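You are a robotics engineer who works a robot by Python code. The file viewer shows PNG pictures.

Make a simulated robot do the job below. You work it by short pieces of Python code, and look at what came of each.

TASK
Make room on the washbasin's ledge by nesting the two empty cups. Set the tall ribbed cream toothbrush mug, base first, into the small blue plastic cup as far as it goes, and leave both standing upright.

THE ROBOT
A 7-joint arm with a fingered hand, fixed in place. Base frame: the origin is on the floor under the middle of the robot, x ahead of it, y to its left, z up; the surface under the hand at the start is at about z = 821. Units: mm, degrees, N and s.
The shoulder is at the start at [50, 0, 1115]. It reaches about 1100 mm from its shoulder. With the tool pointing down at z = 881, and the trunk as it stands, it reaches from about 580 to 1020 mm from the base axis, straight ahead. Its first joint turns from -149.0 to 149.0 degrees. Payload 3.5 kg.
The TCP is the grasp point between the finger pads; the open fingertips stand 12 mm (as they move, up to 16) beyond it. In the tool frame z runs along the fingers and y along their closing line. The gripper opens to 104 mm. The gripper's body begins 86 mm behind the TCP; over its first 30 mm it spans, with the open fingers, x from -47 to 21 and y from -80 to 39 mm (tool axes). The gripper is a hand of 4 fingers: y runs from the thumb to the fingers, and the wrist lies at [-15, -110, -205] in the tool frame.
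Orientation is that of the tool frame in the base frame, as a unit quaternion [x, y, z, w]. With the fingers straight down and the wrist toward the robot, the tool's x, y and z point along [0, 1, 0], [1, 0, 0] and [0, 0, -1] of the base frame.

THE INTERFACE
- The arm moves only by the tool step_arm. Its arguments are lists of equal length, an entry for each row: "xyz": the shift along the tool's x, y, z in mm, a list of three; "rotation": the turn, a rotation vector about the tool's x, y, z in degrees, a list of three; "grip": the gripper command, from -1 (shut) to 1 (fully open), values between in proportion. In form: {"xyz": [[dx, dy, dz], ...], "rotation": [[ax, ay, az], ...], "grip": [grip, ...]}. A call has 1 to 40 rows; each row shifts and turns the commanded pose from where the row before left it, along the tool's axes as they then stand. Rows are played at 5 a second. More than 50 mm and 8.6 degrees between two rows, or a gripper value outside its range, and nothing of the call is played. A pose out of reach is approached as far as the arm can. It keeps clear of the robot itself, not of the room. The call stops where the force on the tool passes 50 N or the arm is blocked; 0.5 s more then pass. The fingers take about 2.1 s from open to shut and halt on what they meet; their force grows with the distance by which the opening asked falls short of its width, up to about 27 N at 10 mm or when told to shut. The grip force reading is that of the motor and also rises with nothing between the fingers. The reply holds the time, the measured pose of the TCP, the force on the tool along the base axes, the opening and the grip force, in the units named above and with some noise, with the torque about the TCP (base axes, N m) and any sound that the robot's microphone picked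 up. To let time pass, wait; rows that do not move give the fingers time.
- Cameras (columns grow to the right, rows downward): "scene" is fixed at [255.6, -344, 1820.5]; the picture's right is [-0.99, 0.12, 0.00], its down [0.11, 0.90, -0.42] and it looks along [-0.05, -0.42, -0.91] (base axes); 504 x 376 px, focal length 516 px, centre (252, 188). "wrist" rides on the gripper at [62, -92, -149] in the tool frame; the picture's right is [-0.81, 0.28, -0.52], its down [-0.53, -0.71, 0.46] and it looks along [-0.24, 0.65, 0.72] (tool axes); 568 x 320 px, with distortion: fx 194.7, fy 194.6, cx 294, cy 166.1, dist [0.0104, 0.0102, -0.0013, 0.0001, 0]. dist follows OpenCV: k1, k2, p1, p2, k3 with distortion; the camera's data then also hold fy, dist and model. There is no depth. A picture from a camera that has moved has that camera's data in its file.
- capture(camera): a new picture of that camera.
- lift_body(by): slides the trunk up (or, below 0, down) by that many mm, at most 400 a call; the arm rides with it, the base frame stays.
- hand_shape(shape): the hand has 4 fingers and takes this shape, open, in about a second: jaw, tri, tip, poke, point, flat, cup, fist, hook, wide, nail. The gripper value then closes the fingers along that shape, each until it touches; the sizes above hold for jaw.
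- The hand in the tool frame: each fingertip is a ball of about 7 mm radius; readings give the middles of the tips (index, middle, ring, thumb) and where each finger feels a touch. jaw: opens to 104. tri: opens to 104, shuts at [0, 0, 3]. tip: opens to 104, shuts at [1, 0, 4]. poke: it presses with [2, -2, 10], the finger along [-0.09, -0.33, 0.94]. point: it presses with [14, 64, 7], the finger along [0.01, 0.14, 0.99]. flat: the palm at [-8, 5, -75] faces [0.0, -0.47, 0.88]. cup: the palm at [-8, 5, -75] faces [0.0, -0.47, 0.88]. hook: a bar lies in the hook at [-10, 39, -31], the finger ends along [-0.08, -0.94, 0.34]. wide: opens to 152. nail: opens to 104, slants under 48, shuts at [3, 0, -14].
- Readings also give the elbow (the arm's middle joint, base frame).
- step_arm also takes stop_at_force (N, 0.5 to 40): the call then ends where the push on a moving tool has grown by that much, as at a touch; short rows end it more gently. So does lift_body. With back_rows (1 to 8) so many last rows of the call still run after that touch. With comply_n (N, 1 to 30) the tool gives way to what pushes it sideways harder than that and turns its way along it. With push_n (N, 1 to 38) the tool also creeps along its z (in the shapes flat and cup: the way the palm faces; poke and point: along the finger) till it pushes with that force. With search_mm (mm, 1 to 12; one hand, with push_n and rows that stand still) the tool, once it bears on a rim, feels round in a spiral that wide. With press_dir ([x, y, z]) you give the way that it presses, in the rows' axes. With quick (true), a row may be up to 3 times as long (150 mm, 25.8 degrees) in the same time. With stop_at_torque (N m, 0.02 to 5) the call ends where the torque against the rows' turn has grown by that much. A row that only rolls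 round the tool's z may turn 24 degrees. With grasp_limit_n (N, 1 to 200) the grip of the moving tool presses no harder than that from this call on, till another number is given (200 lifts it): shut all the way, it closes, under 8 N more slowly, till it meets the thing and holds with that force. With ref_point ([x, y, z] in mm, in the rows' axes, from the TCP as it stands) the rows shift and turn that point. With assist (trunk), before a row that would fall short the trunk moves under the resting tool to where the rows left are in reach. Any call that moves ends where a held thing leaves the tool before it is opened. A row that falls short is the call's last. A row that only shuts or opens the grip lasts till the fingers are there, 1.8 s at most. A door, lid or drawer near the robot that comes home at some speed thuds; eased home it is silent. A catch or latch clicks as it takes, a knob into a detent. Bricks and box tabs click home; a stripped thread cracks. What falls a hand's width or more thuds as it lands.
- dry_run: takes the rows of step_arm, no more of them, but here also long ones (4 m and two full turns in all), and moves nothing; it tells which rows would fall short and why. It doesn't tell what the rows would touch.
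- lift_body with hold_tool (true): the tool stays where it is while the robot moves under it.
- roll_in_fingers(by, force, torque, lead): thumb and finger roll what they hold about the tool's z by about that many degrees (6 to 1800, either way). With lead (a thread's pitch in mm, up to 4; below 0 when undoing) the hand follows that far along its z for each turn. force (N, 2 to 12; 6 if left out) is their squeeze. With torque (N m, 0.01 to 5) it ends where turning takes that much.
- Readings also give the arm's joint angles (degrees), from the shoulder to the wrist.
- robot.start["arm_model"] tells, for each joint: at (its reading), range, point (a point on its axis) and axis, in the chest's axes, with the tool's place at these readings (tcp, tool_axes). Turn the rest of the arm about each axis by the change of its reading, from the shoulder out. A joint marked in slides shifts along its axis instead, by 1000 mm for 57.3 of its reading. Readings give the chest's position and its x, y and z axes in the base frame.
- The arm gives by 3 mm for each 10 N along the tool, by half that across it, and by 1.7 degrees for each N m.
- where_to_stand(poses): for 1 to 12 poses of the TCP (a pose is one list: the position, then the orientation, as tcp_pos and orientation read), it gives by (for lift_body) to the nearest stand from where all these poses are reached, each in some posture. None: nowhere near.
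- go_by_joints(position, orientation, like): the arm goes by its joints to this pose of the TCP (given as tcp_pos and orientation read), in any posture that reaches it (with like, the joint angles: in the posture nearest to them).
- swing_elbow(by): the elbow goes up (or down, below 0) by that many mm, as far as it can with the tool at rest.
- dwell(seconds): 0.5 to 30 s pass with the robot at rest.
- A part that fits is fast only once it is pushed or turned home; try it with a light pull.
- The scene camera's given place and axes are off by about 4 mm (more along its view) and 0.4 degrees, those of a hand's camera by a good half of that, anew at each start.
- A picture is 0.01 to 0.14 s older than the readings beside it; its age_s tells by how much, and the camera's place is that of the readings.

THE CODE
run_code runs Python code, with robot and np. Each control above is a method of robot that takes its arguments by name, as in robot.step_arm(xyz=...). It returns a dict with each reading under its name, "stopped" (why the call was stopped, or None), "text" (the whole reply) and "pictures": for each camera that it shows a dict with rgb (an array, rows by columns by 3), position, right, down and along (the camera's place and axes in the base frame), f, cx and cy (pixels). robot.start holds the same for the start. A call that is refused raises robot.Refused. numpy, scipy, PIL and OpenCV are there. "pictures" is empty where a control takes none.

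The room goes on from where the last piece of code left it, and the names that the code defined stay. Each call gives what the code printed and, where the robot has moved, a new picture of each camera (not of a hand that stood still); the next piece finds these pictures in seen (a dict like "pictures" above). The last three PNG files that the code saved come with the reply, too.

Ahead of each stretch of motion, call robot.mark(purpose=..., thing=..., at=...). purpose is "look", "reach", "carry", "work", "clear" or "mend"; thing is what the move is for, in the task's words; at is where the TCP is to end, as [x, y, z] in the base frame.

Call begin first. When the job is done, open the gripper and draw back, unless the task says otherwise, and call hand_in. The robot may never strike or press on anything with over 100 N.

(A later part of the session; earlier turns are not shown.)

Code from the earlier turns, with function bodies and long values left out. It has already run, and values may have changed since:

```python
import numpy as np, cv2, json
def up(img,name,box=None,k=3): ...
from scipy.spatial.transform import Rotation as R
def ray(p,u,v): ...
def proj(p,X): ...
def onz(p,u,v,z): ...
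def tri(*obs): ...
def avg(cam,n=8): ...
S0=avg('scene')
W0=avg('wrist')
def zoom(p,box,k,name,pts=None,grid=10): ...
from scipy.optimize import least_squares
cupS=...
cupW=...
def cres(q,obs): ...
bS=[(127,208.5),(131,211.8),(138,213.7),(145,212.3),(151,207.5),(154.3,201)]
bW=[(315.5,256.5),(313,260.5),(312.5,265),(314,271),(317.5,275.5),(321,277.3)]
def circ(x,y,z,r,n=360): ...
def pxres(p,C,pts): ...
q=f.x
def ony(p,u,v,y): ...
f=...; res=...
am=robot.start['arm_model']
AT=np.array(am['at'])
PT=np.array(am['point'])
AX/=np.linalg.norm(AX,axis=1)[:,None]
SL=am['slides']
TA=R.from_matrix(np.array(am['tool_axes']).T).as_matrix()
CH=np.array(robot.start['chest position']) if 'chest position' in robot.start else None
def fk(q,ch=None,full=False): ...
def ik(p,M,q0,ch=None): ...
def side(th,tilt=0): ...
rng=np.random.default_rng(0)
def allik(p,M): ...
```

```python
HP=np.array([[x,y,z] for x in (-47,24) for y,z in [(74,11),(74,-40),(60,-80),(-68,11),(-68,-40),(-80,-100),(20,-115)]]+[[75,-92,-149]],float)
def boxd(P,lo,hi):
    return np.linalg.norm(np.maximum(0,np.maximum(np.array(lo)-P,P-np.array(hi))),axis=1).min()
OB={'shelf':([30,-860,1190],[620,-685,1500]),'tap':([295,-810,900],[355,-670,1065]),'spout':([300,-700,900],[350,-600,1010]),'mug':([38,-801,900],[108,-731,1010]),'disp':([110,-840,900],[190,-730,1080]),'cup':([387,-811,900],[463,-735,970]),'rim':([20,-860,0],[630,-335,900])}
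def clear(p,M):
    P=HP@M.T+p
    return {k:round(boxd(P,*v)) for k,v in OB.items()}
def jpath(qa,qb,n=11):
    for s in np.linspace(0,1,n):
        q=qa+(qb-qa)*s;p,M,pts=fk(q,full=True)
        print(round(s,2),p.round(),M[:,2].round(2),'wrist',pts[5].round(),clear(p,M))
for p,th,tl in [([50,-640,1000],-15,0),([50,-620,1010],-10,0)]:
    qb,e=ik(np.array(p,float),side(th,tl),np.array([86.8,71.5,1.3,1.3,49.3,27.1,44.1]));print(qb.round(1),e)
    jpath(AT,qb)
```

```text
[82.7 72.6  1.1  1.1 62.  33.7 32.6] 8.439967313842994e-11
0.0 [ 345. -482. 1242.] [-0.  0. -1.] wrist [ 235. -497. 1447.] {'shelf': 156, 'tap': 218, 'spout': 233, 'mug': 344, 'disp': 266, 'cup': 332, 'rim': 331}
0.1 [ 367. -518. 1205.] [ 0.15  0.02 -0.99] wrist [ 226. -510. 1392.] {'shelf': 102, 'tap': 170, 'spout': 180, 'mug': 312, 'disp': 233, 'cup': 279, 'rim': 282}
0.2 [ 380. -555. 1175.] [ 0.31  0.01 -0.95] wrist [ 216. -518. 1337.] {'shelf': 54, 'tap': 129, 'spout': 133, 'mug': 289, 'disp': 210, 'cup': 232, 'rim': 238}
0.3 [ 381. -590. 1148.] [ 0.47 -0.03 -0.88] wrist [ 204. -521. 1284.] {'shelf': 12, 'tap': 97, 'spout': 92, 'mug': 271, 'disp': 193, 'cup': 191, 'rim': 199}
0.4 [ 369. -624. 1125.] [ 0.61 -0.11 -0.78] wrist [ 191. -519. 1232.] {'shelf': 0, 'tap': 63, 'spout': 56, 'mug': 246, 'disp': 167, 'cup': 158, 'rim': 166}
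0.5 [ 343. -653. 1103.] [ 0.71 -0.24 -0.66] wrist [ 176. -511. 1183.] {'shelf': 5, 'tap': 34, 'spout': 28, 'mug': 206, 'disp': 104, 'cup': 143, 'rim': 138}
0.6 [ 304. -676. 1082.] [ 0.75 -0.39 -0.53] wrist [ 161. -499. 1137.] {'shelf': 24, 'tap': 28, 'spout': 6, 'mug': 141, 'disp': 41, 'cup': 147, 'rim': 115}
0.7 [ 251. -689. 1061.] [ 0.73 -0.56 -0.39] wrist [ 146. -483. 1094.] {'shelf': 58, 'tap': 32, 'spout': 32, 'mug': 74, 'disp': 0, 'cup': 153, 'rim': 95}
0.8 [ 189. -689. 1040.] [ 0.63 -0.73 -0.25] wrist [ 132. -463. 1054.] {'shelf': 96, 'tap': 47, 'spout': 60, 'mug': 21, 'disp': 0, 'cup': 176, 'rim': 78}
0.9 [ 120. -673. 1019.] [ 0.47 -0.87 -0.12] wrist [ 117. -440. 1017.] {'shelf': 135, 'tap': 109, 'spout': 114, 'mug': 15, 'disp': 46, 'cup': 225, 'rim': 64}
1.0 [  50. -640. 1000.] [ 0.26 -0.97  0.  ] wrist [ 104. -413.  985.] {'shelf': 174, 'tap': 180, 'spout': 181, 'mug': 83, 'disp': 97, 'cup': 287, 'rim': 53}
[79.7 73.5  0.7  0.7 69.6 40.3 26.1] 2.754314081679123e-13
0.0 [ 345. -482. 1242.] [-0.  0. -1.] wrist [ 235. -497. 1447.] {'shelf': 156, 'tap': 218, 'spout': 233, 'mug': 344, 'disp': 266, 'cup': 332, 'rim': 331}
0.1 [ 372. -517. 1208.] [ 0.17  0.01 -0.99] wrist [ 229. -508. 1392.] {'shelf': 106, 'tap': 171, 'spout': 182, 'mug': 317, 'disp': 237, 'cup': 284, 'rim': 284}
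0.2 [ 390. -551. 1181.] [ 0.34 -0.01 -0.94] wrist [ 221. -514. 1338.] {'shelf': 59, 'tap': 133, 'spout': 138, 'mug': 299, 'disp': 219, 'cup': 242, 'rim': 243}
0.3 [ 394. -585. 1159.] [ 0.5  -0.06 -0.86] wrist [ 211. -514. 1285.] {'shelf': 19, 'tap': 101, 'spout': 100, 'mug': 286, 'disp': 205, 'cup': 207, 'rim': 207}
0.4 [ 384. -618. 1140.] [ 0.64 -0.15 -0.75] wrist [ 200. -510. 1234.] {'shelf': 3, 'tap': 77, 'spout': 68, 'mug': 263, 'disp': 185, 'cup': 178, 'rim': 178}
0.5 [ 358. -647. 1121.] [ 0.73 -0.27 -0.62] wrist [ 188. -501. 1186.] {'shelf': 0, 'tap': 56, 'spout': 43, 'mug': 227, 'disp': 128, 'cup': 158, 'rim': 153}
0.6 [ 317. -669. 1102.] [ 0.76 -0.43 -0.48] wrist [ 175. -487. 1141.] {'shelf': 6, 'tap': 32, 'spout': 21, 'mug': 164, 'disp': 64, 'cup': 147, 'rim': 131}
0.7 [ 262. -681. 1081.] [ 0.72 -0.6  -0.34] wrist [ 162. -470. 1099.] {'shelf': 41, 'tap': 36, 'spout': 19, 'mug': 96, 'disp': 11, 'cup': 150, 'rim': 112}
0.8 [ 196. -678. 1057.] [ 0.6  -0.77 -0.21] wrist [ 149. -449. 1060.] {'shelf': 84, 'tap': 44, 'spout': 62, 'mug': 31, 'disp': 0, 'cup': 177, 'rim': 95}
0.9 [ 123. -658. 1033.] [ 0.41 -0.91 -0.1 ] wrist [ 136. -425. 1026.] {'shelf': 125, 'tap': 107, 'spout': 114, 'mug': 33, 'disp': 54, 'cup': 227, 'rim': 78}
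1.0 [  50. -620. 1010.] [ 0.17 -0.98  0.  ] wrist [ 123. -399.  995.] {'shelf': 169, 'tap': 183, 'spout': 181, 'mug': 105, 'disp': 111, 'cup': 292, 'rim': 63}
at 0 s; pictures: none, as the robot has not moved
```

```python
def pose(r): return np.array(r['tcp_pos'],float),R.from_quat(r['orientation']).as_matrix()
def rows(start,poses):
    p,M=start;xyz=[];rot=[]
    for pp,MM in poses:
        xyz.append((M.T@(pp-p)).tolist());rot.append(np.degrees(R.from_matrix(M.T@MM).as_rotvec()).tolist());p,M=pp,MM
    return xyz,rot
def ease(n,a=0.25):
    t=(np.arange(n)+.5)/n;v=np.minimum(1,np.minimum(t,1-t)/a+0.1);s=np.cumsum(v);return s/s[-1]
cur=pose(robot.start)
Ppre=np.array([48,-635,1000.]);Mpre=side(-10)
qb,e=ik(Ppre,Mpre,np.array([86.8,71.5,1.3,1.3,49.3,27.1,44.1]));print(qb.round(1))
c1=AT+(qb-AT)/3;c2=AT+(qb-AT)*2/3
c1[2:4]=0.0;c2[2:4]=0.0;c1[0]=69;c2[0]=76
def bez(s): return (1-s)**3*AT+3*(1-s)**2*s*c1+3*(1-s)*s*s*c2+s**3*qb
ps=[]
off=cur[0]-fk(AT)[0]
for s in ease(28):
    q=bez(s);p,M,pts=fk(q,full=True);p=p+off*(1-s);ps.append((p,M))
    print(round(s,2),q.round(),p.round(),clear(p,M))
xyz,rot=rows(cur,ps)
print(np.linalg.norm(xyz,axis=1).max(),np.linalg.norm(rot,axis=1).max())
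print(robot.dry_run(xyz=xyz,rotation=rot,grip=[1]*len(xyz))['text'])
# continue to a pose only the positive-bend posture reaches
ex=[(np.array([200,-620,1100.]),side(0,0)),(np.array([330,-600,1100.]),side(5,25))]
xyz2,rot2=rows(cur,ps+ex)
print(allik(*ex[1]))
print(robot.dry_run(xyz=xyz2,rotation=rot2,grip=[1]*len(xyz2))['text'])
```

```text
[80.3 72.8  1.2  1.2 68.3 40.  27.5]
0.01 [  70.  122.    6.    6.   36. -103.  -55.] [ 345. -483. 1239.] {'shelf': 153, 'tap': 216, 'spout': 230, 'mug': 341, 'disp': 263, 'cup': 329, 'rim': 327}
0.02 [  70.  121.    6.    6.   36. -101.  -53.] [ 348. -482. 1231.] {'shelf': 152, 'tap': 210, 'spout': 221, 'mug': 338, 'disp': 261, 'cup': 323, 'rim': 317}
0.04 [ 70. 120.   6.   6.  37. -98. -52.] [ 354. -481. 1219.] {'shelf': 151, 'tap': 203, 'spout': 209, 'mug': 334, 'disp': 259, 'cup': 315, 'rim': 303}
0.07 [ 70. 119.   5.   5.  38. -94. -49.] [ 360. -479. 1205.] {'shelf': 148, 'tap': 196, 'spout': 195, 'mug': 330, 'disp': 258, 'cup': 304, 'rim': 285}
0.1 [ 70. 117.   5.   5.  39. -89. -47.] [ 367. -479. 1189.] {'shelf': 144, 'tap': 189, 'spout': 180, 'mug': 328, 'disp': 258, 'cup': 292, 'rim': 265}
0.14 [ 70. 115.   4.   4.  40. -84. -43.] [ 373. -479. 1173.] {'shelf': 138, 'tap': 182, 'spout': 165, 'mug': 326, 'disp': 260, 'cup': 279, 'rim': 243}
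0.19 [ 70. 113.   3.   3.  42. -77. -40.] [ 379. -481. 1158.] {'shelf': 131, 'tap': 169, 'spout': 152, 'mug': 326, 'disp': 263, 'cup': 264, 'rim': 222}
0.23 [ 70. 111.   3.   3.  43. -71. -36.] [ 383. -486. 1146.] {'shelf': 122, 'tap': 154, 'spout': 142, 'mug': 326, 'disp': 267, 'cup': 250, 'rim': 203}
0.28 [ 71. 108.   2.   2.  45. -64. -32.] [ 384. -493. 1136.] {'shelf': 112, 'tap': 138, 'spout': 133, 'mug': 326, 'disp': 266, 'cup': 236, 'rim': 187}
0.32 [ 71. 106.   2.   2.  46. -58. -29.] [ 382. -501. 1127.] {'shelf': 102, 'tap': 120, 'spout': 126, 'mug': 322, 'disp': 257, 'cup': 222, 'rim': 174}
0.37 [ 72. 104.   2.   2.  48. -51. -25.] [ 378. -512. 1121.] {'shelf': 93, 'tap': 101, 'spout': 118, 'mug': 316, 'disp': 234, 'cup': 208, 'rim': 162}
0.41 [ 72. 102.   1.   1.  49. -45. -21.] [ 371. -524. 1115.] {'shelf': 86, 'tap': 82, 'spout': 109, 'mug': 300, 'disp': 211, 'cup': 194, 'rim': 152}
0.46 [ 73. 100.   1.   1.  51. -39. -18.] [ 361. -537. 1110.] {'shelf': 81, 'tap': 65, 'spout': 100, 'mug': 274, 'disp': 185, 'cup': 182, 'rim': 144}
0.5 [ 73.  97.   1.   1.  52. -32. -14.] [ 348. -552. 1105.] {'shelf': 80, 'tap': 50, 'spout': 89, 'mug': 248, 'disp': 158, 'cup': 174, 'rim': 137}
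0.54 [ 74.  95.   1.   1.  53. -26. -10.] [ 332. -567. 1100.] {'shelf': 73, 'tap': 35, 'spout': 77, 'mug': 219, 'disp': 131, 'cup': 170, 'rim': 130}
0.59 [ 74.  93.   1.   1.  55. -19.  -6.] [ 313. -582. 1094.] {'shelf': 65, 'tap': 26, 'spout': 64, 'mug': 188, 'disp': 105, 'cup': 173, 'rim': 124}
0.63 [ 75.  91.   1.   1.  56. -13.  -3.] [ 291. -596. 1088.] {'shelf': 60, 'tap': 46, 'spout': 51, 'mug': 158, 'disp': 83, 'cup': 183, 'rim': 118}
0.68 [76. 89.  1.  1. 58. -6.  1.] [ 266. -609. 1081.] {'shelf': 61, 'tap': 71, 'spout': 41, 'mug': 129, 'disp': 56, 'cup': 200, 'rim': 112}
0.72 [76. 86.  1.  1. 59.  0.  5.] [ 240. -621. 1073.] {'shelf': 68, 'tap': 92, 'spout': 42, 'mug': 98, 'disp': 42, 'cup': 203, 'rim': 106}
0.77 [77. 84.  1.  1. 61.  7.  8.] [ 211. -631. 1064.] {'shelf': 80, 'tap': 82, 'spout': 55, 'mug': 65, 'disp': 39, 'cup': 204, 'rim': 99}
0.81 [78. 82.  1.  1. 62. 13. 12.] [ 180. -639. 1053.] {'shelf': 95, 'tap': 81, 'spout': 74, 'mug': 42, 'disp': 38, 'cup': 210, 'rim': 92}
0.86 [78. 80.  1.  1. 64. 20. 16.] [ 149. -643. 1042.] {'shelf': 113, 'tap': 94, 'spout': 94, 'mug': 42, 'disp': 40, 'cup': 221, 'rim': 84}
0.9 [79. 78.  1.  1. 65. 25. 19.] [ 121. -644. 1031.] {'shelf': 128, 'tap': 114, 'spout': 116, 'mug': 47, 'disp': 64, 'cup': 236, 'rim': 76}
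0.93 [79. 76.  1.  1. 66. 30. 22.] [  97. -643. 1021.] {'shelf': 140, 'tap': 135, 'spout': 137, 'mug': 54, 'disp': 91, 'cup': 251, 'rim': 69}
0.96 [80. 75.  1.  1. 67. 34. 24.] [  78. -641. 1013.] {'shelf': 152, 'tap': 152, 'spout': 155, 'mug': 67, 'disp': 97, 'cup': 265, 'rim': 63}
0.98 [80. 74.  1.  1. 68. 37. 26.] [  63. -639. 1007.] {'shelf': 163, 'tap': 166, 'spout': 169, 'mug': 80, 'disp': 96, 'cup': 276, 'rim': 58}
0.99 [80. 73.  1.  1. 68. 39. 27.] [  53. -636. 1002.] {'shelf': 171, 'tap': 176, 'spout': 178, 'mug': 89, 'disp': 96, 'cup': 284, 'rim': 55}
1.0 [80. 73.  1.  1. 68. 40. 27.] [  48. -635. 1000.] {'shelf': 174, 'tap': 182, 'spout': 183, 'mug': 95, 'disp': 96, 'cup': 288, 'rim': 53}
33.784605882105566 8.266935830249475
every row is in reach
fingertips at the last pose, as now bent (base frame): [[-7.0, -647.0, 1005.0], [-8.0, -648.0, 988.0], [-8.0, -644.0, 971.0], [108.0, -626.0, 999.0]]
[array([ 45.9,  95.6,   5.4,   5.4, 109.8,  90.8, -21.4]), array([ 45.9,  95.7,   5.4,   5.4, -70.2, -90.8, 158.6])]
every row is in reach
fingertips at the last pose, as now bent (base frame): [[274.0, -599.0, 1103.0], [273.0, -593.0, 1087.0], [274.0, -582.0, 1073.0], [391.0, -606.0, 1098.0]]
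at 0 s; pictures: scene, wrist
```

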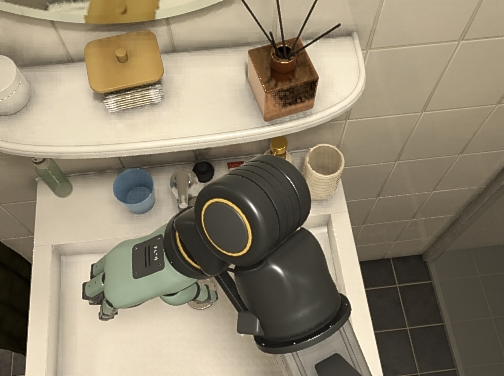

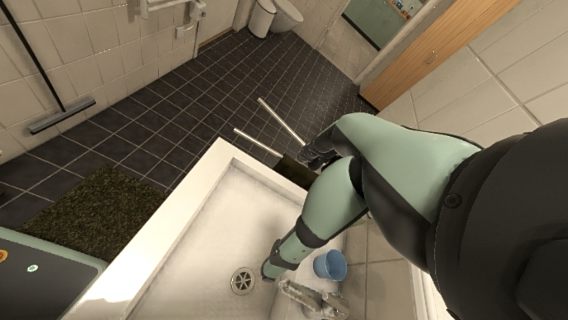

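```python
Ppre=np.array([48,-630,1000.]);Mpre=side(-10)
qb,e=ik(Ppre,Mpre,qb)
c1=AT+(qb-AT)/3;c2=AT+(qb-AT)*2/3
c1[2:4]=-1.0;c2[2:4]=-0.3;c1[0]=69;c2[0]=75;c2[1]+=4;c1[1]+=1
ps=[];cl=[];qs=[]
for s in ease(29):
    q=bez(s);p,M=fk(q);p=p+off*(1-s);ps.append((p,M));cl.append(clear(p,M));qs.append(q)
mc={k:min(c[k] for c in cl) for k in OB};print(mc,np.min(qs,0).round(1))
xyz,rot=rows(cur,ps)
d=robot.dry_run(xyz=xyz,rotation=rot,grip=[1]*len(xyz))['text'];print(d,np.linalg.norm(rot,axis=1).max())
if 'every row' in d and min(mc.values())>=35:
    robot.mark(purpose='reach',thing='tall ribbed cream toothbrush mug',at=Ppre.tolist())
    r=robot.step_arm(xyz=xyz,rotation=rot,grip=[1]*len(xyz));print(r['text'])
```

```text
{'shelf': 51, 'tap': 50, 'spout': 49, 'mug': 49, 'disp': 46, 'cup': 194, 'rim': 53} [  69.7   72.6    0.2    0.2   35.9 -103.2  -54.6]
would fall short: row 17 (row 17: joint 3, 4 at its end (1 is at the shoulder); short by 12.0 mm and 4.0 degrees; another posture of the arm reaches the last pose; with assist the robot looks for a place from which the rows are in reach)
fingertips at the last pose, as now bent (base frame): [[-7.0, -642.0, 1005.0], [-7.0, -643.0, 988.0], [-8.0, -639.0, 971.0], [108.0, -621.0, 999.0]] 7.952189065597464
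at 0 s; pictures: scene, wrist
```

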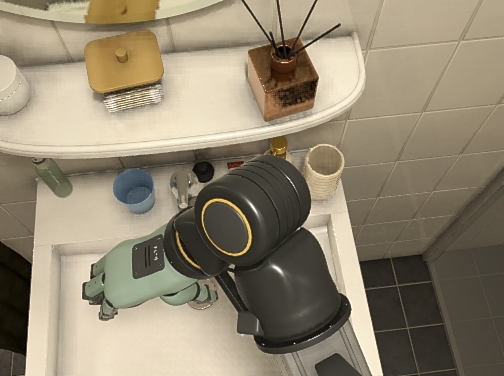

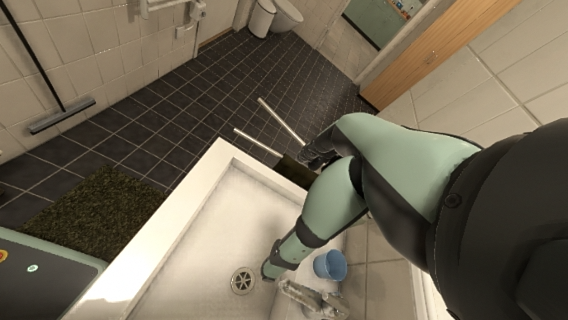

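```python
Ppre=np.array([48,-635,1000.]);Mpre=side(-10)
qb,e=ik(Ppre,Mpre,qb)
c1=AT+(qb-AT)/3;c2=AT+(qb-AT)*2/3
c1[2:4]=0;c2[2:4]=0;c1[0]=69;c2[0]=75;c2[1]+=4;c1[1]+=1
ps=[];cl=[];qs=[]
for s in ease(29):
    q=bez(s);p,M=fk(q);p=p+off*(1-s);ps.append((p,M));cl.append(clear(p,M));qs.append(q)
mc={k:min(c[k] for c in cl) for k in OB};print(mc,np.min(qs,0).round(1))
xyz,rot=rows(cur,ps)
d=robot.dry_run(xyz=xyz,rotation=rot,grip=[1]*len(xyz))['text'];print(d,np.linalg.norm(rot,axis=1).max())
if 'every row' in d and min(mc.values())>=35:
    robot.mark(purpose='reach',thing='tall ribbed cream toothbrush mug',at=Ppre.tolist())
    r=robot.step_arm(xyz=xyz,rotation=rot,grip=[1]*len(xyz));print(r['text'])
```

```text
{'shelf': 42, 'tap': 47, 'spout': 42, 'mug': 41, 'disp': 37, 'cup': 187, 'rim': 53} [  69.7   72.8    0.6    0.6   35.9 -103.2  -54.6]
every row is in reach
fingertips at the last pose, as now bent (base frame): [[-7.0, -648.0, 1005.0], [-8.0, -649.0, 988.0], [-8.0, -645.0, 971.0], [108.0, -627.0, 999.0]] 7.950942927148671
time_s: 7.0
tcp_pos: [50.4, -635.3, 1000.7]
orientation: [0.541, -0.454, 0.543, 0.454]
contact_force: [-0.3, 0.7, 0.7]
torque: [-0.03, -0.04, -0.01]
opening: 103.6
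gripper_force: 0.0
shape: jaw
fingertips: [[5.9, 58.5, 3.3], [-10.7, 59.2, 2.4], [-27.4, 59.5, -0.1], [0.0, -58.9, 1.8]]
joint angles: [79.9, 72.5, 1.2, 1.2, 68.2, 40.4, 27.6]
elbow: [105.5, -321.8, 1012.0]
joints allow a turn about the tool's z of: [60.0, -270.0]
trunk travel left (down, up): [-600.0, 110.0]
chest position: [-1.0, 1.4, 1118.1]
chest axes: [[1.0, 0.0, 0.0012], [0.0, 1.0, -0.0002], [-0.0012, 0.0002, 1.0]]
at 7 s; pictures: scene, wrist
```

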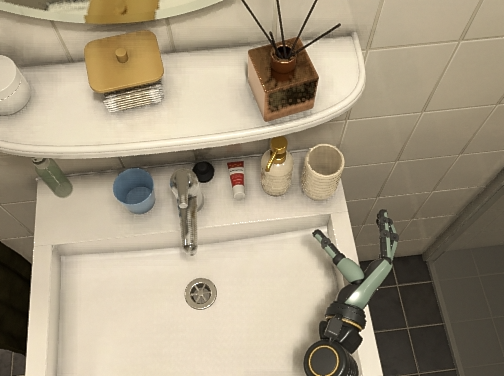

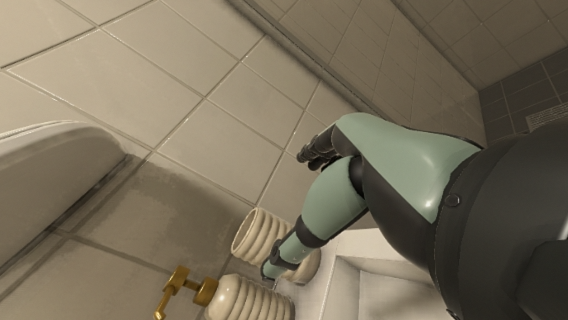

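```python
r1=r
S1=avg('scene',10); W1=avg('wrist',10)
print({k:v for k,v in W1.items() if k!='rgb'})
zoom(S1,(250,125,360,225),11,'a.png')
zoom(W1,(210,190,350,320),9,'b.png')
zoom(S1,(100,150,260,270),8,'c.png')
```

```text
{'position': array([ 114.1, -473.6, 1061. ]), 'right': array([-0.3634,  0.4607, -0.8097]), 'down': array([ 0.7811, -0.323 , -0.5343]), 'along': array([-0.5077, -0.8267, -0.2425]), 'f': 194.7, 'cx': 294.0, 'cy': 166.1, 'fy': 194.6, 'dist': array([ 0.0104,  0.0102, -0.0013,  0.0001,  0.    ]), 'model': 'radial', 'age_s': 0.041}
at 7 s; pictures: a.png, b.png, c.png
```

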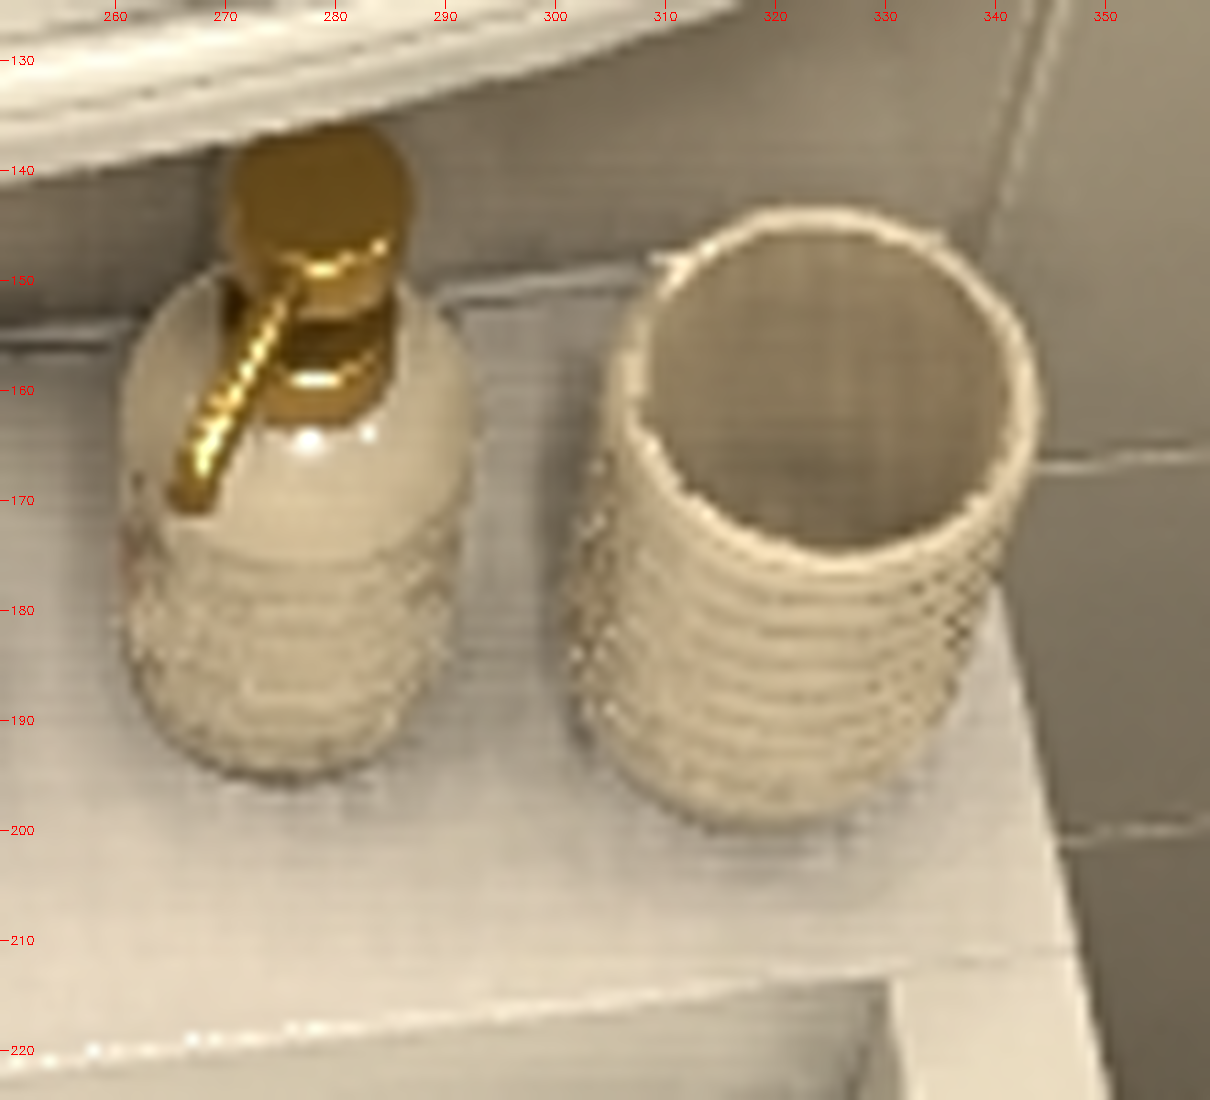

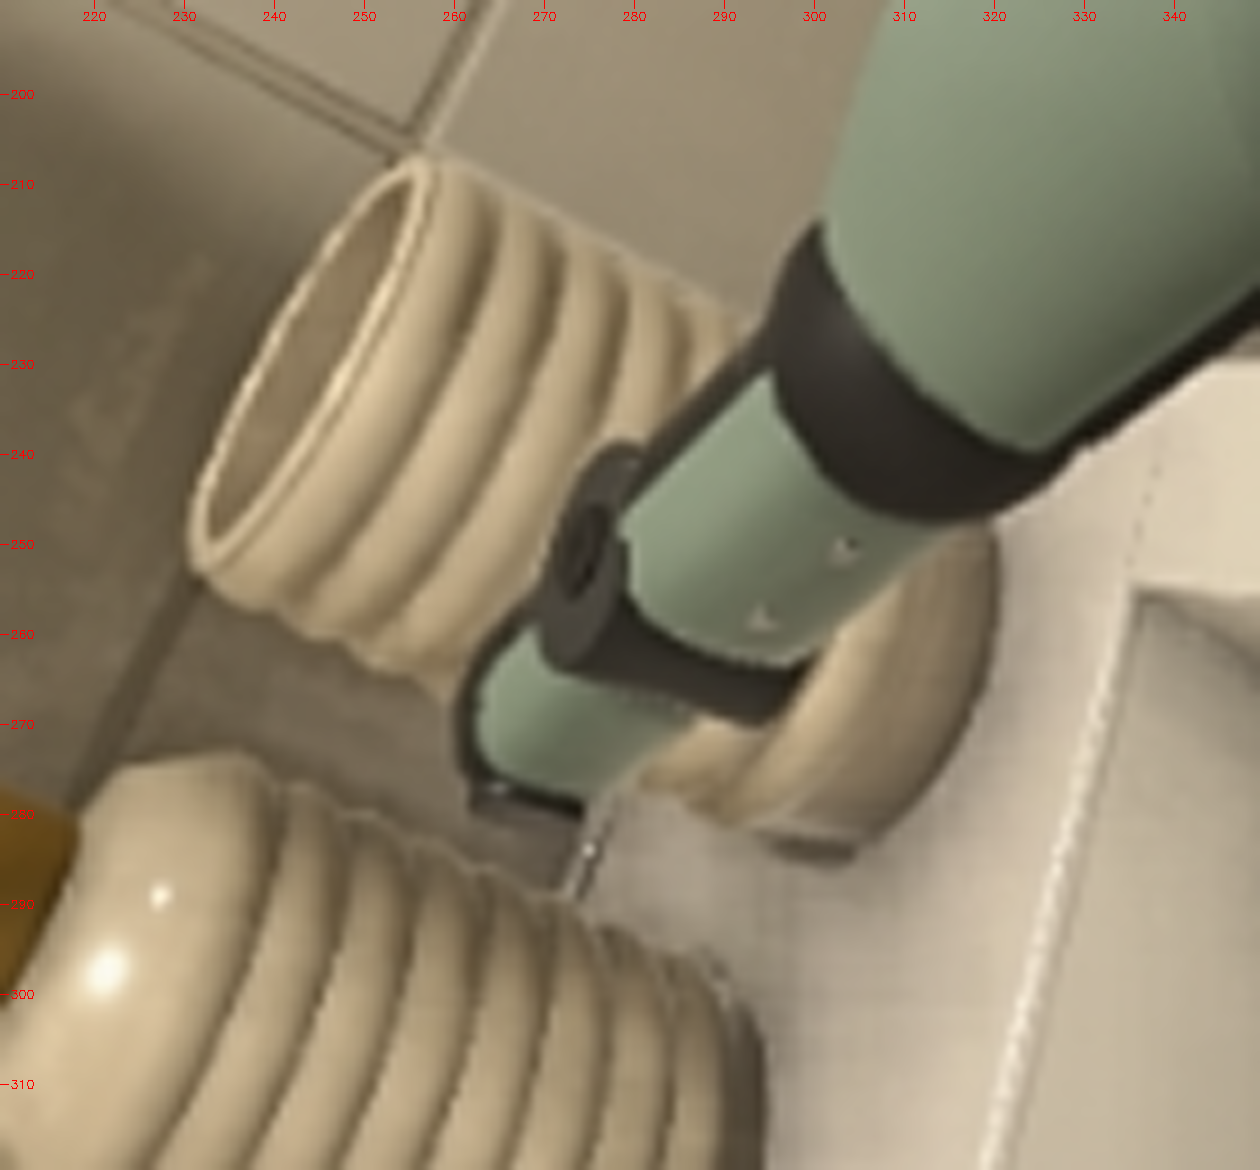

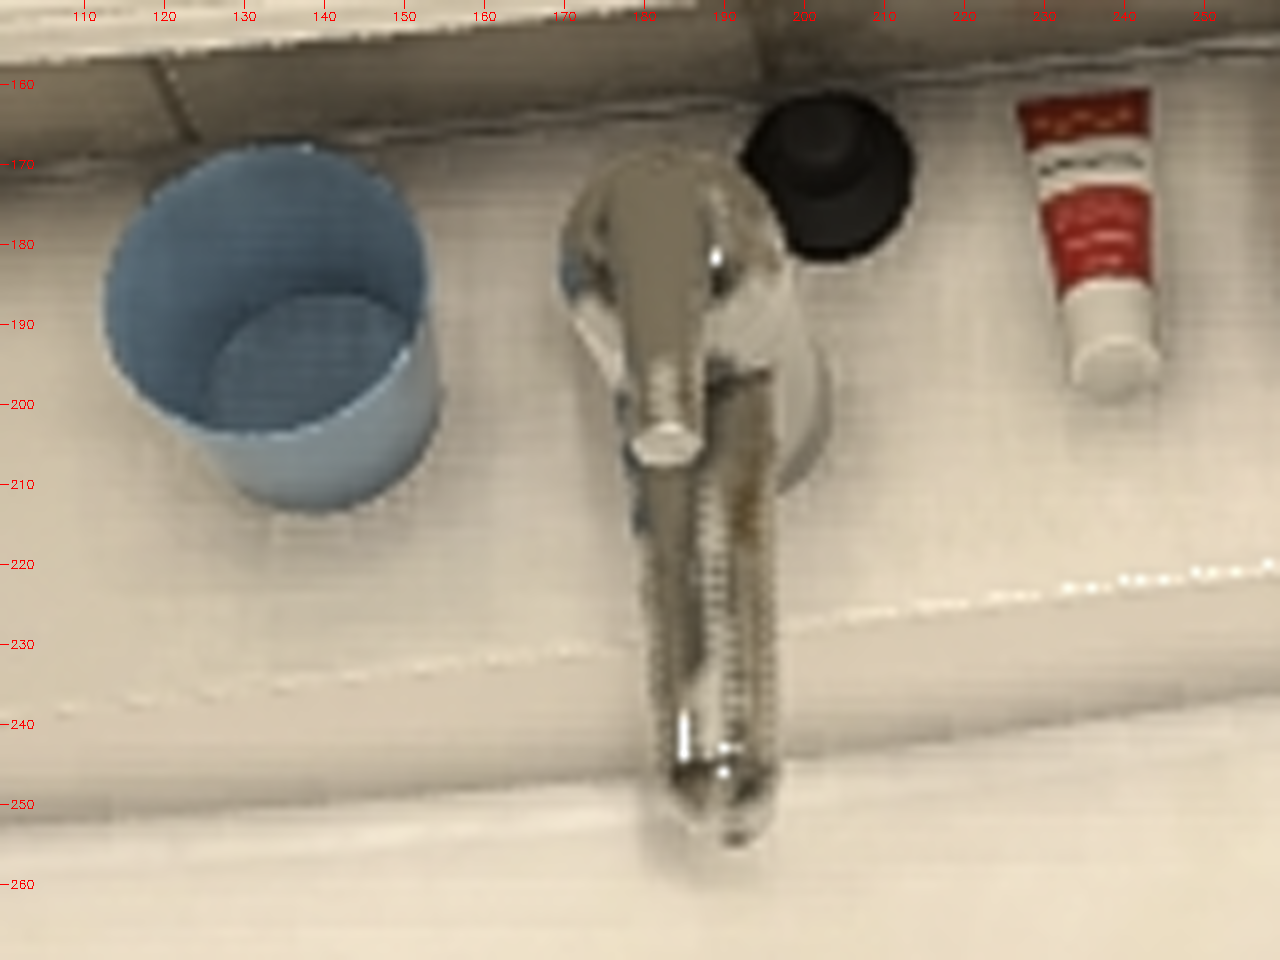

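```python
print('basin corner',tri((S1,330.3,213.3),(W1,335.2,255.2)))
# rim crest (middle of the bright line)
mS=[(306.8,160),(308.5,152.5),(313,147.7),(318,144.9),(324,144.1),(331,145.6),(337.5,150),(341.7,155.5),(342.7,161),(341,167.5),(336.5,172.4),(330,175.2),(325,175.7),(317.5,174),(312,170.3),(308,165)]
mW=[(255,208),(250.5,211),(245,218.5),(239,228),(234,238),(231.5,247),(232.5,251.8),(236.5,249.5),(243,241),(249,230.5),(254,220),(256.5,212)]
f=least_squares(lambda q:np.r_[pxres(S1,circ(*q),mS),pxres(W1,circ(*q),mW)],[73,-766,1000,32],diff_step=1e-4);print('rim',f.x,np.std(f.fun));qm=f.x
mbW=[(319.5,249),(320.7,255),(319.5,263),(315.5,272),(309,281),(304,285)]
mbS=[(303,190),(307,196),(312,199),(318,200.2),(324,199.3),(329,197)]
f=least_squares(lambda q:np.r_[pxres(W1,circ(qm[0],qm[1],*q),mbW)],[900,30],diff_step=1e-4);print('base',f.x,np.std(f.fun));qb_=f.x
# side radius
def sidedist(p,u,v,c):
    o,d=ray(p,u,v);n=np.array([d[1],-d[0]]);n/=np.linalg.norm(n);t=(np.array(c[:2])-o[:2])@d[:2]/(d[:2]@d[:2]);return round((o[:2]-c[:2])@n,1),round((o+t*d)[2])
print([sidedist(W1,u,v,qm) for u,v in [(260,207),(269,212),(277,216.5),(284,220.5),(238,257.3),(245,260.5),(253,264.5),(283,278),(290,281.3),(298,283)]])
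print([sidedist(S1,u,v,qm) for u,v in [(304.3,160),(302.5,170),(300.8,180),(344.2,162),(341,174),(337.5,184)]])
print('pump top',tri((S1,278.5,142.5),(W1,178,277)), 'nozzle',tri((S1,267,169),(W1,160,316)))
zoom(W1,(140,190,350,320),7,'b.png',np.r_[proj(W1,circ(*qm,90)),proj(W1,circ(*qm[:2],*qb_,90))])
zoom(S1,(250,125,360,225),11,'a.png',np.r_[proj(S1,circ(*qm,90)),proj(S1,circ(*qm[:2],*qb_,90))])
```

```text
basin corner (array([  55.84799705, -705.95952143,  886.65926013]), [np.float64(1.934727390140404), np.float64(1.934727390140423)])
rim [  72.40690694 -763.63797314 1004.14291977   32.50838599] 0.7479390266561096
base [889.76298514  30.26303403] 0.9671742233282514
[(np.float64(40.0), 1000), (np.float64(40.1), 984), (np.float64(40.2), 970), (np.float64(40.1), 957), (np.float64(-31.7), 993), (np.float64(-31.6), 982), (np.float64(-31.8), 969), (np.float64(-30.7), 920), (np.float64(-30.6), 907), (np.float64(-28.1), 894)]
[(np.float64(-36.8), 989), (np.float64(-36.6), 949), (np.float64(-36.1), 906), (np.float64(32.8), 1018), (np.float64(34.4), 972), (np.float64(34.4), 929)]
pump top (array([ 153.07563596, -786.87850259, 1044.12182045]), [np.float64(2.7797434680918016), np.float64(2.7797434680918363)]) nozzle (array([ 179.85764579, -739.83318601, 1041.15498707]), [np.float64(2.3914064867102174), np.float64(2.391406486710328)])
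at 7 s; pictures: b.png, a.png
```

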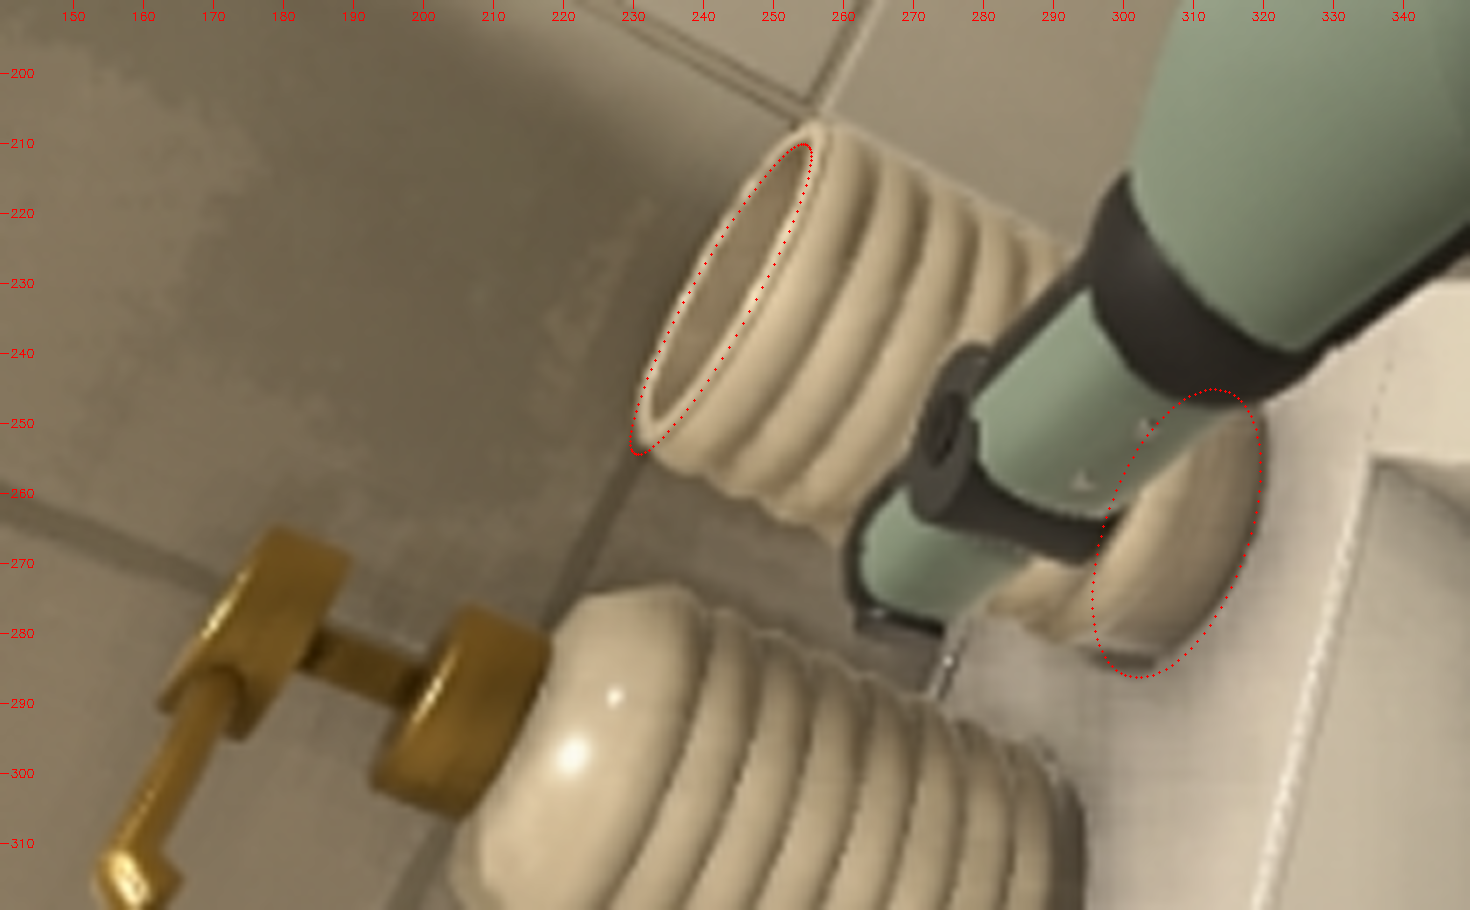

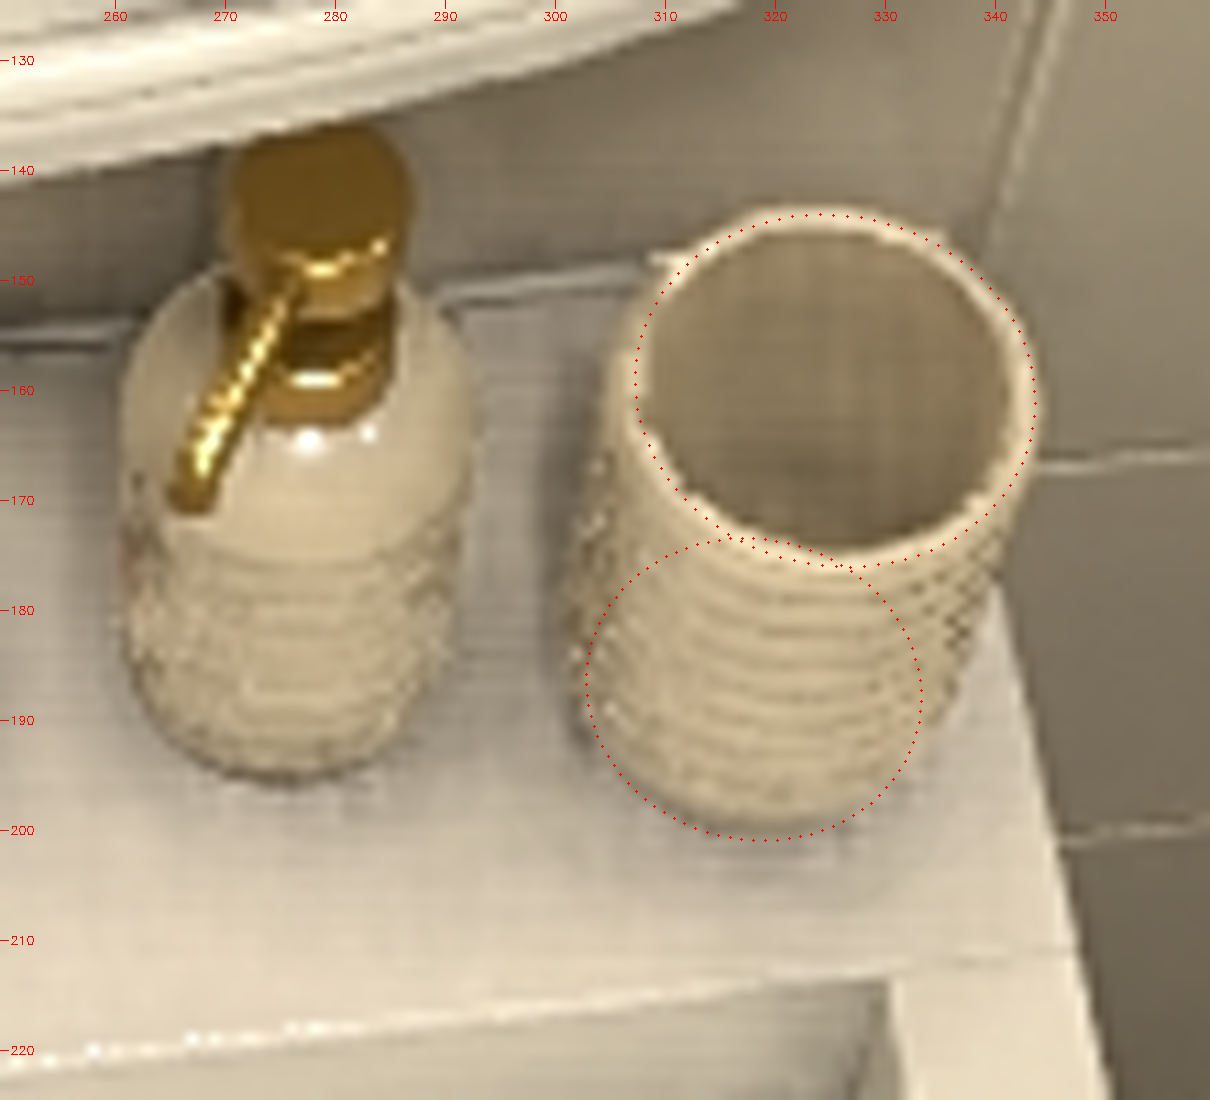

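```python
p,M=pose(r1);tips=np.array(r1['fingertips'])@M.T+p
def ballpts(pc,c,rad=7):
    o=np.array(pc['position']);d=(c-o)/np.linalg.norm(c-o);a=np.cross(d,[0.3,0.5,1]);a/=np.linalg.norm(a);b=np.cross(d,a)
    t=np.linspace(0,2*np.pi,24,endpoint=False);return proj(pc,c+rad*(np.cos(t)[:,None]*a+np.sin(t)[:,None]*b))
zoom(S1,(300,195,410,300),10,'a.png',np.concatenate([ballpts(S1,t) for t in tips]))
zoom(W1,(245,130,365,295),7,'b.png',np.concatenate([ballpts(W1,t) for t in tips]))
print([sidedist(S1,u,v,(153,-787)) for u,v in [(260.3,162),(293,163),(260.5,180),(291,178)]])
zoom(S1,(280,260,420,376),8,'c.png')
```

```text
[(np.float64(-33.2), 968), (np.float64(27.6), 975), (np.float64(-31.6), 891), (np.float64(28.2), 912)]
at 7 s; pictures: a.png, b.png, c.png
```

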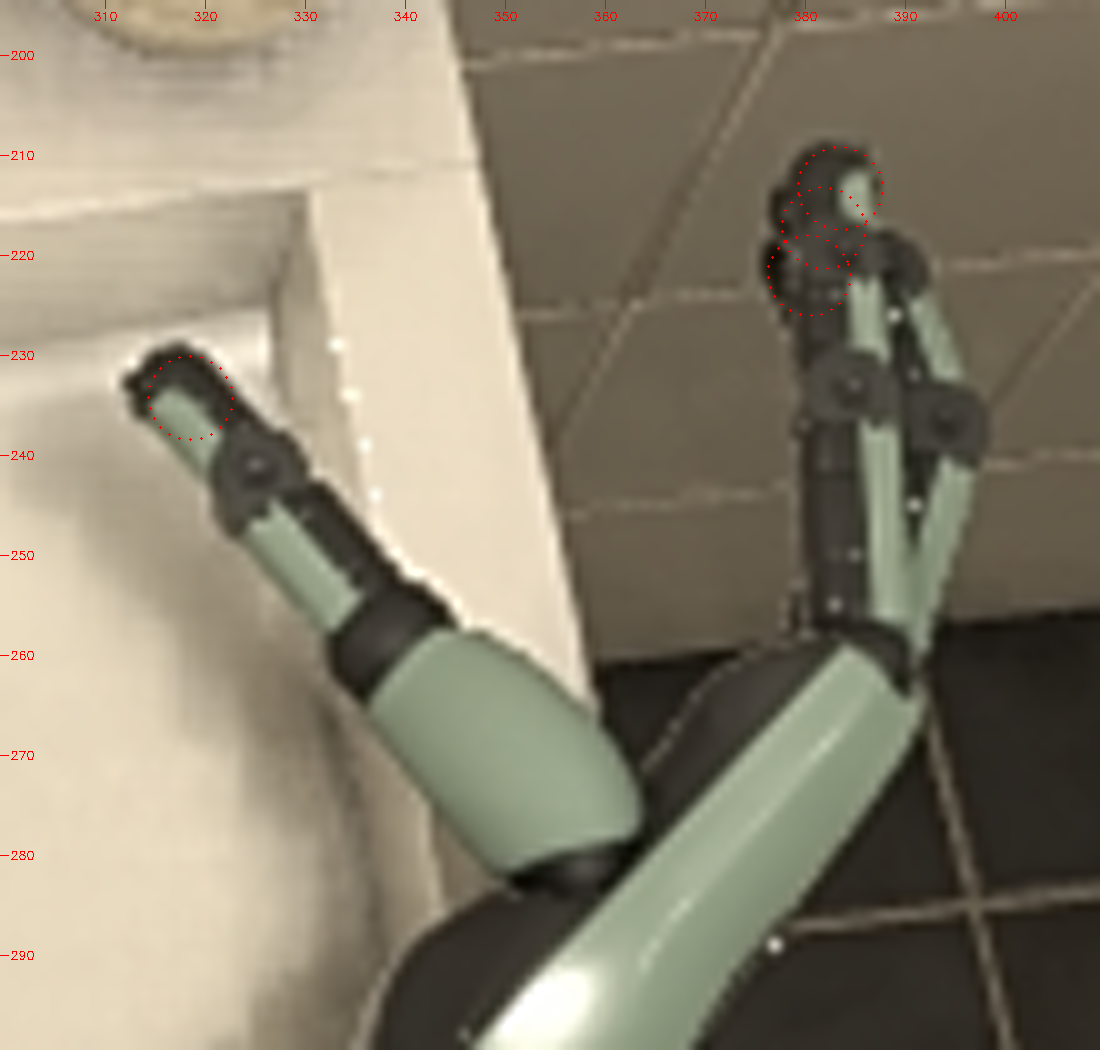

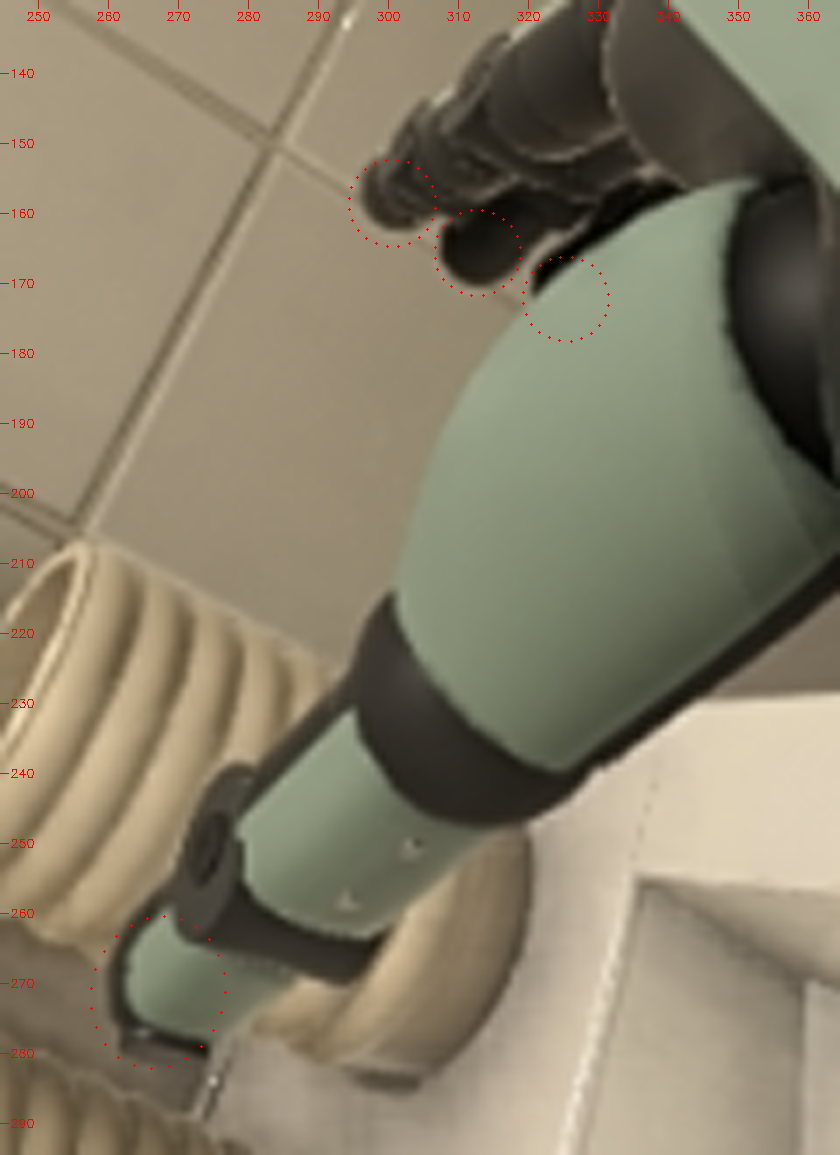

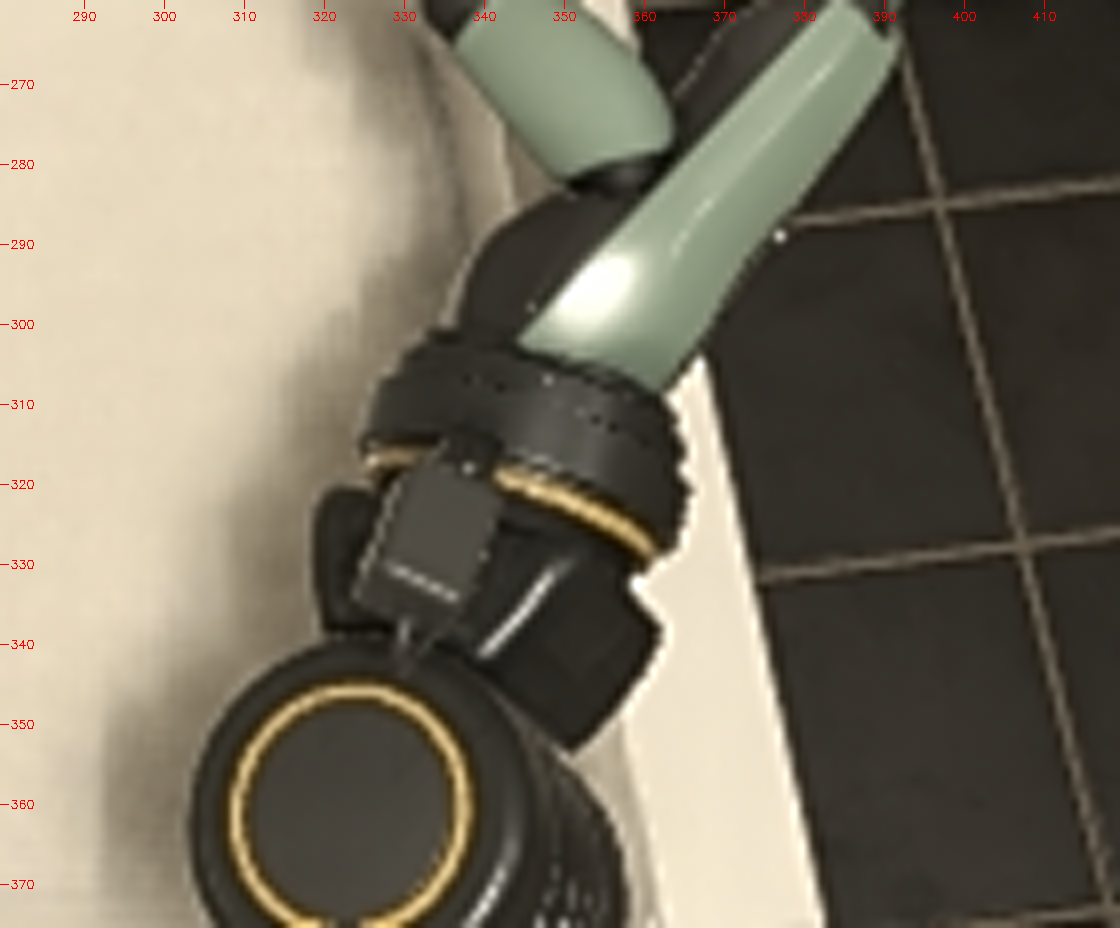

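```python
MUG=np.array([70.5,-763.5]);DISP=np.array([153,-786.])
thg=-27;Mg=side(thg);Pg=np.r_[MUG,979]+Mg[:,2]*1.5
p0,M0=pose(r1)
def cbez(P,s): return (1-s)**3*P[0]+3*(1-s)**2*s*P[1]+3*(1-s)*s*s*P[2]+s**3*P[3]
CP=[p0,p0+[-8,-35,-12],Pg-Mg[:,2]*55,Pg]
from scipy.spatial.transform import Slerp
def slerp(A,B,s): return A@R.from_rotvec(R.from_matrix(A.T@B).as_rotvec()*s).as_matrix()
def sm(x): x=np.clip(x,0,1);return x*x*(3-2*x)
ps=[];q=np.array(r1['joint angles'])
for s in ease(12,0.35):
    p=cbez(CP,s);M=slerp(M0,Mg,sm(s/0.85));ps.append((p,M));q,e=ik(p,M,q)
    T=np.array([[0,-59,2],[6,58.5,3],[0,-45,-20]])@M.T+p
    print(p.round(),q.round(),'mug gap',(np.linalg.norm(T[:,:2]-MUG,axis=1)-35.5-7).round(),'disp',(np.linalg.norm(T[0,:2]-DISP)-31-10).round(),'wrist',fk(q,full=True)[2][5].round())
xyz,rot=rows((p0,M0),ps)
d=robot.dry_run(xyz=xyz,rotation=rot,grip=[1]*len(xyz))['text'];print(d)
if 'every row' in d:
    robot.mark(purpose='reach',thing='tall ribbed cream toothbrush mug',at=Pg.tolist())
    r=robot.step_arm(xyz=xyz,rotation=rot,grip=[1]*len(xyz));print(r['text'])
```

```text
[  50. -638. 1000.] [80. 73.  1.  1. 68. 40. 28.] mug gap [ 97.  94. 112.] disp 122.0 wrist [ 122. -417.  985.]
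[  49. -644.  998.] [81. 73.  1.  1. 68. 39. 28.] mug gap [ 91.  90. 106.] disp 117.0 wrist [ 120. -422.  983.]
[  48. -653.  995.] [82. 73.  2.  2. 66. 38. 29.] mug gap [83. 82. 98.] disp 110.0 wrist [ 114. -430.  980.]
[  47. -666.  992.] [83. 73.  2.  2. 62. 34. 32.] mug gap [73. 71. 87.] disp 100.0 wrist [ 104. -440.  976.]
[  47. -680.  988.] [85. 73.  2.  2. 57. 30. 37.] mug gap [62. 58. 74.] disp 90.0 wrist [  91. -451.  973.]
[  48. -695.  985.] [86. 73.  3.  3. 50. 26. 43.] mug gap [52. 46. 62.] disp 80.0 wrist [  79. -464.  970.]
[  51. -710.  983.] [88. 73.  3.  3. 43. 23. 49.] mug gap [41. 34. 48.] disp 67.0 wrist [  69. -478.  968.]
[  55. -726.  981.] [88. 73.  3.  3. 37. 21. 54.] mug gap [30. 24. 34.] disp 53.0 wrist [  64. -493.  966.]
[  61. -742.  980.] [88. 74.  4.  4. 36. 20. 55.] mug gap [22. 18. 21.] disp 38.0 wrist [  66. -509.  965.]
[  66. -753.  979.] [88. 74.  4.  4. 38. 20. 54.] mug gap [18. 16. 13.] disp 26.0 wrist [  71. -520.  964.]
[  69. -761.  979.] [87. 74.  4.  4. 39. 20. 53.] mug gap [17. 16.  8.] disp 17.0 wrist [  75. -528.  964.]
[  71. -765.  979.] [87. 74.  4.  4. 40. 20. 52.] mug gap [17. 16.  6.] disp 13.0 wrist [  76. -532.  964.]
every row is in reach
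fingertips at the last pose, as now bent (base frame): [[20.0, -793.0, 983.0], [19.0, -795.0, 966.0], [17.0, -791.0, 949.0], [124.0, -739.0, 976.0]]
time_s: 9.8
tcp_pos: [70.4, -764.6, 976.0]
orientation: [0.603, -0.371, 0.601, 0.372]
contact_force: [0.8, -0.2, 0.4]
torque: [-0.01, 0.0, 0.0]
opening: 103.6
gripper_force: 0.1
shape: jaw
fingertips: [[5.9, 58.5, 3.3], [-10.7, 59.2, 2.4], [-27.4, 59.5, -0.1], [0.0, -58.9, 1.8]]
joint angles: [87.0, 73.7, 4.4, 4.4, 40.0, 20.9, 51.8]
elbow: [70.6, -436.6, 989.1]
joints allow a turn about the tool's z of: [10.0, -290.0]
trunk travel left (down, up): [-600.0, 110.0]
chest position: [-1.1, 1.2, 1118.1]
chest axes: [[1.0, 0.0, 0.0012], [0.0, 1.0, 0.0], [-0.0012, 0.0, 1.0]]
at 10 s; pictures: scene, wrist
```

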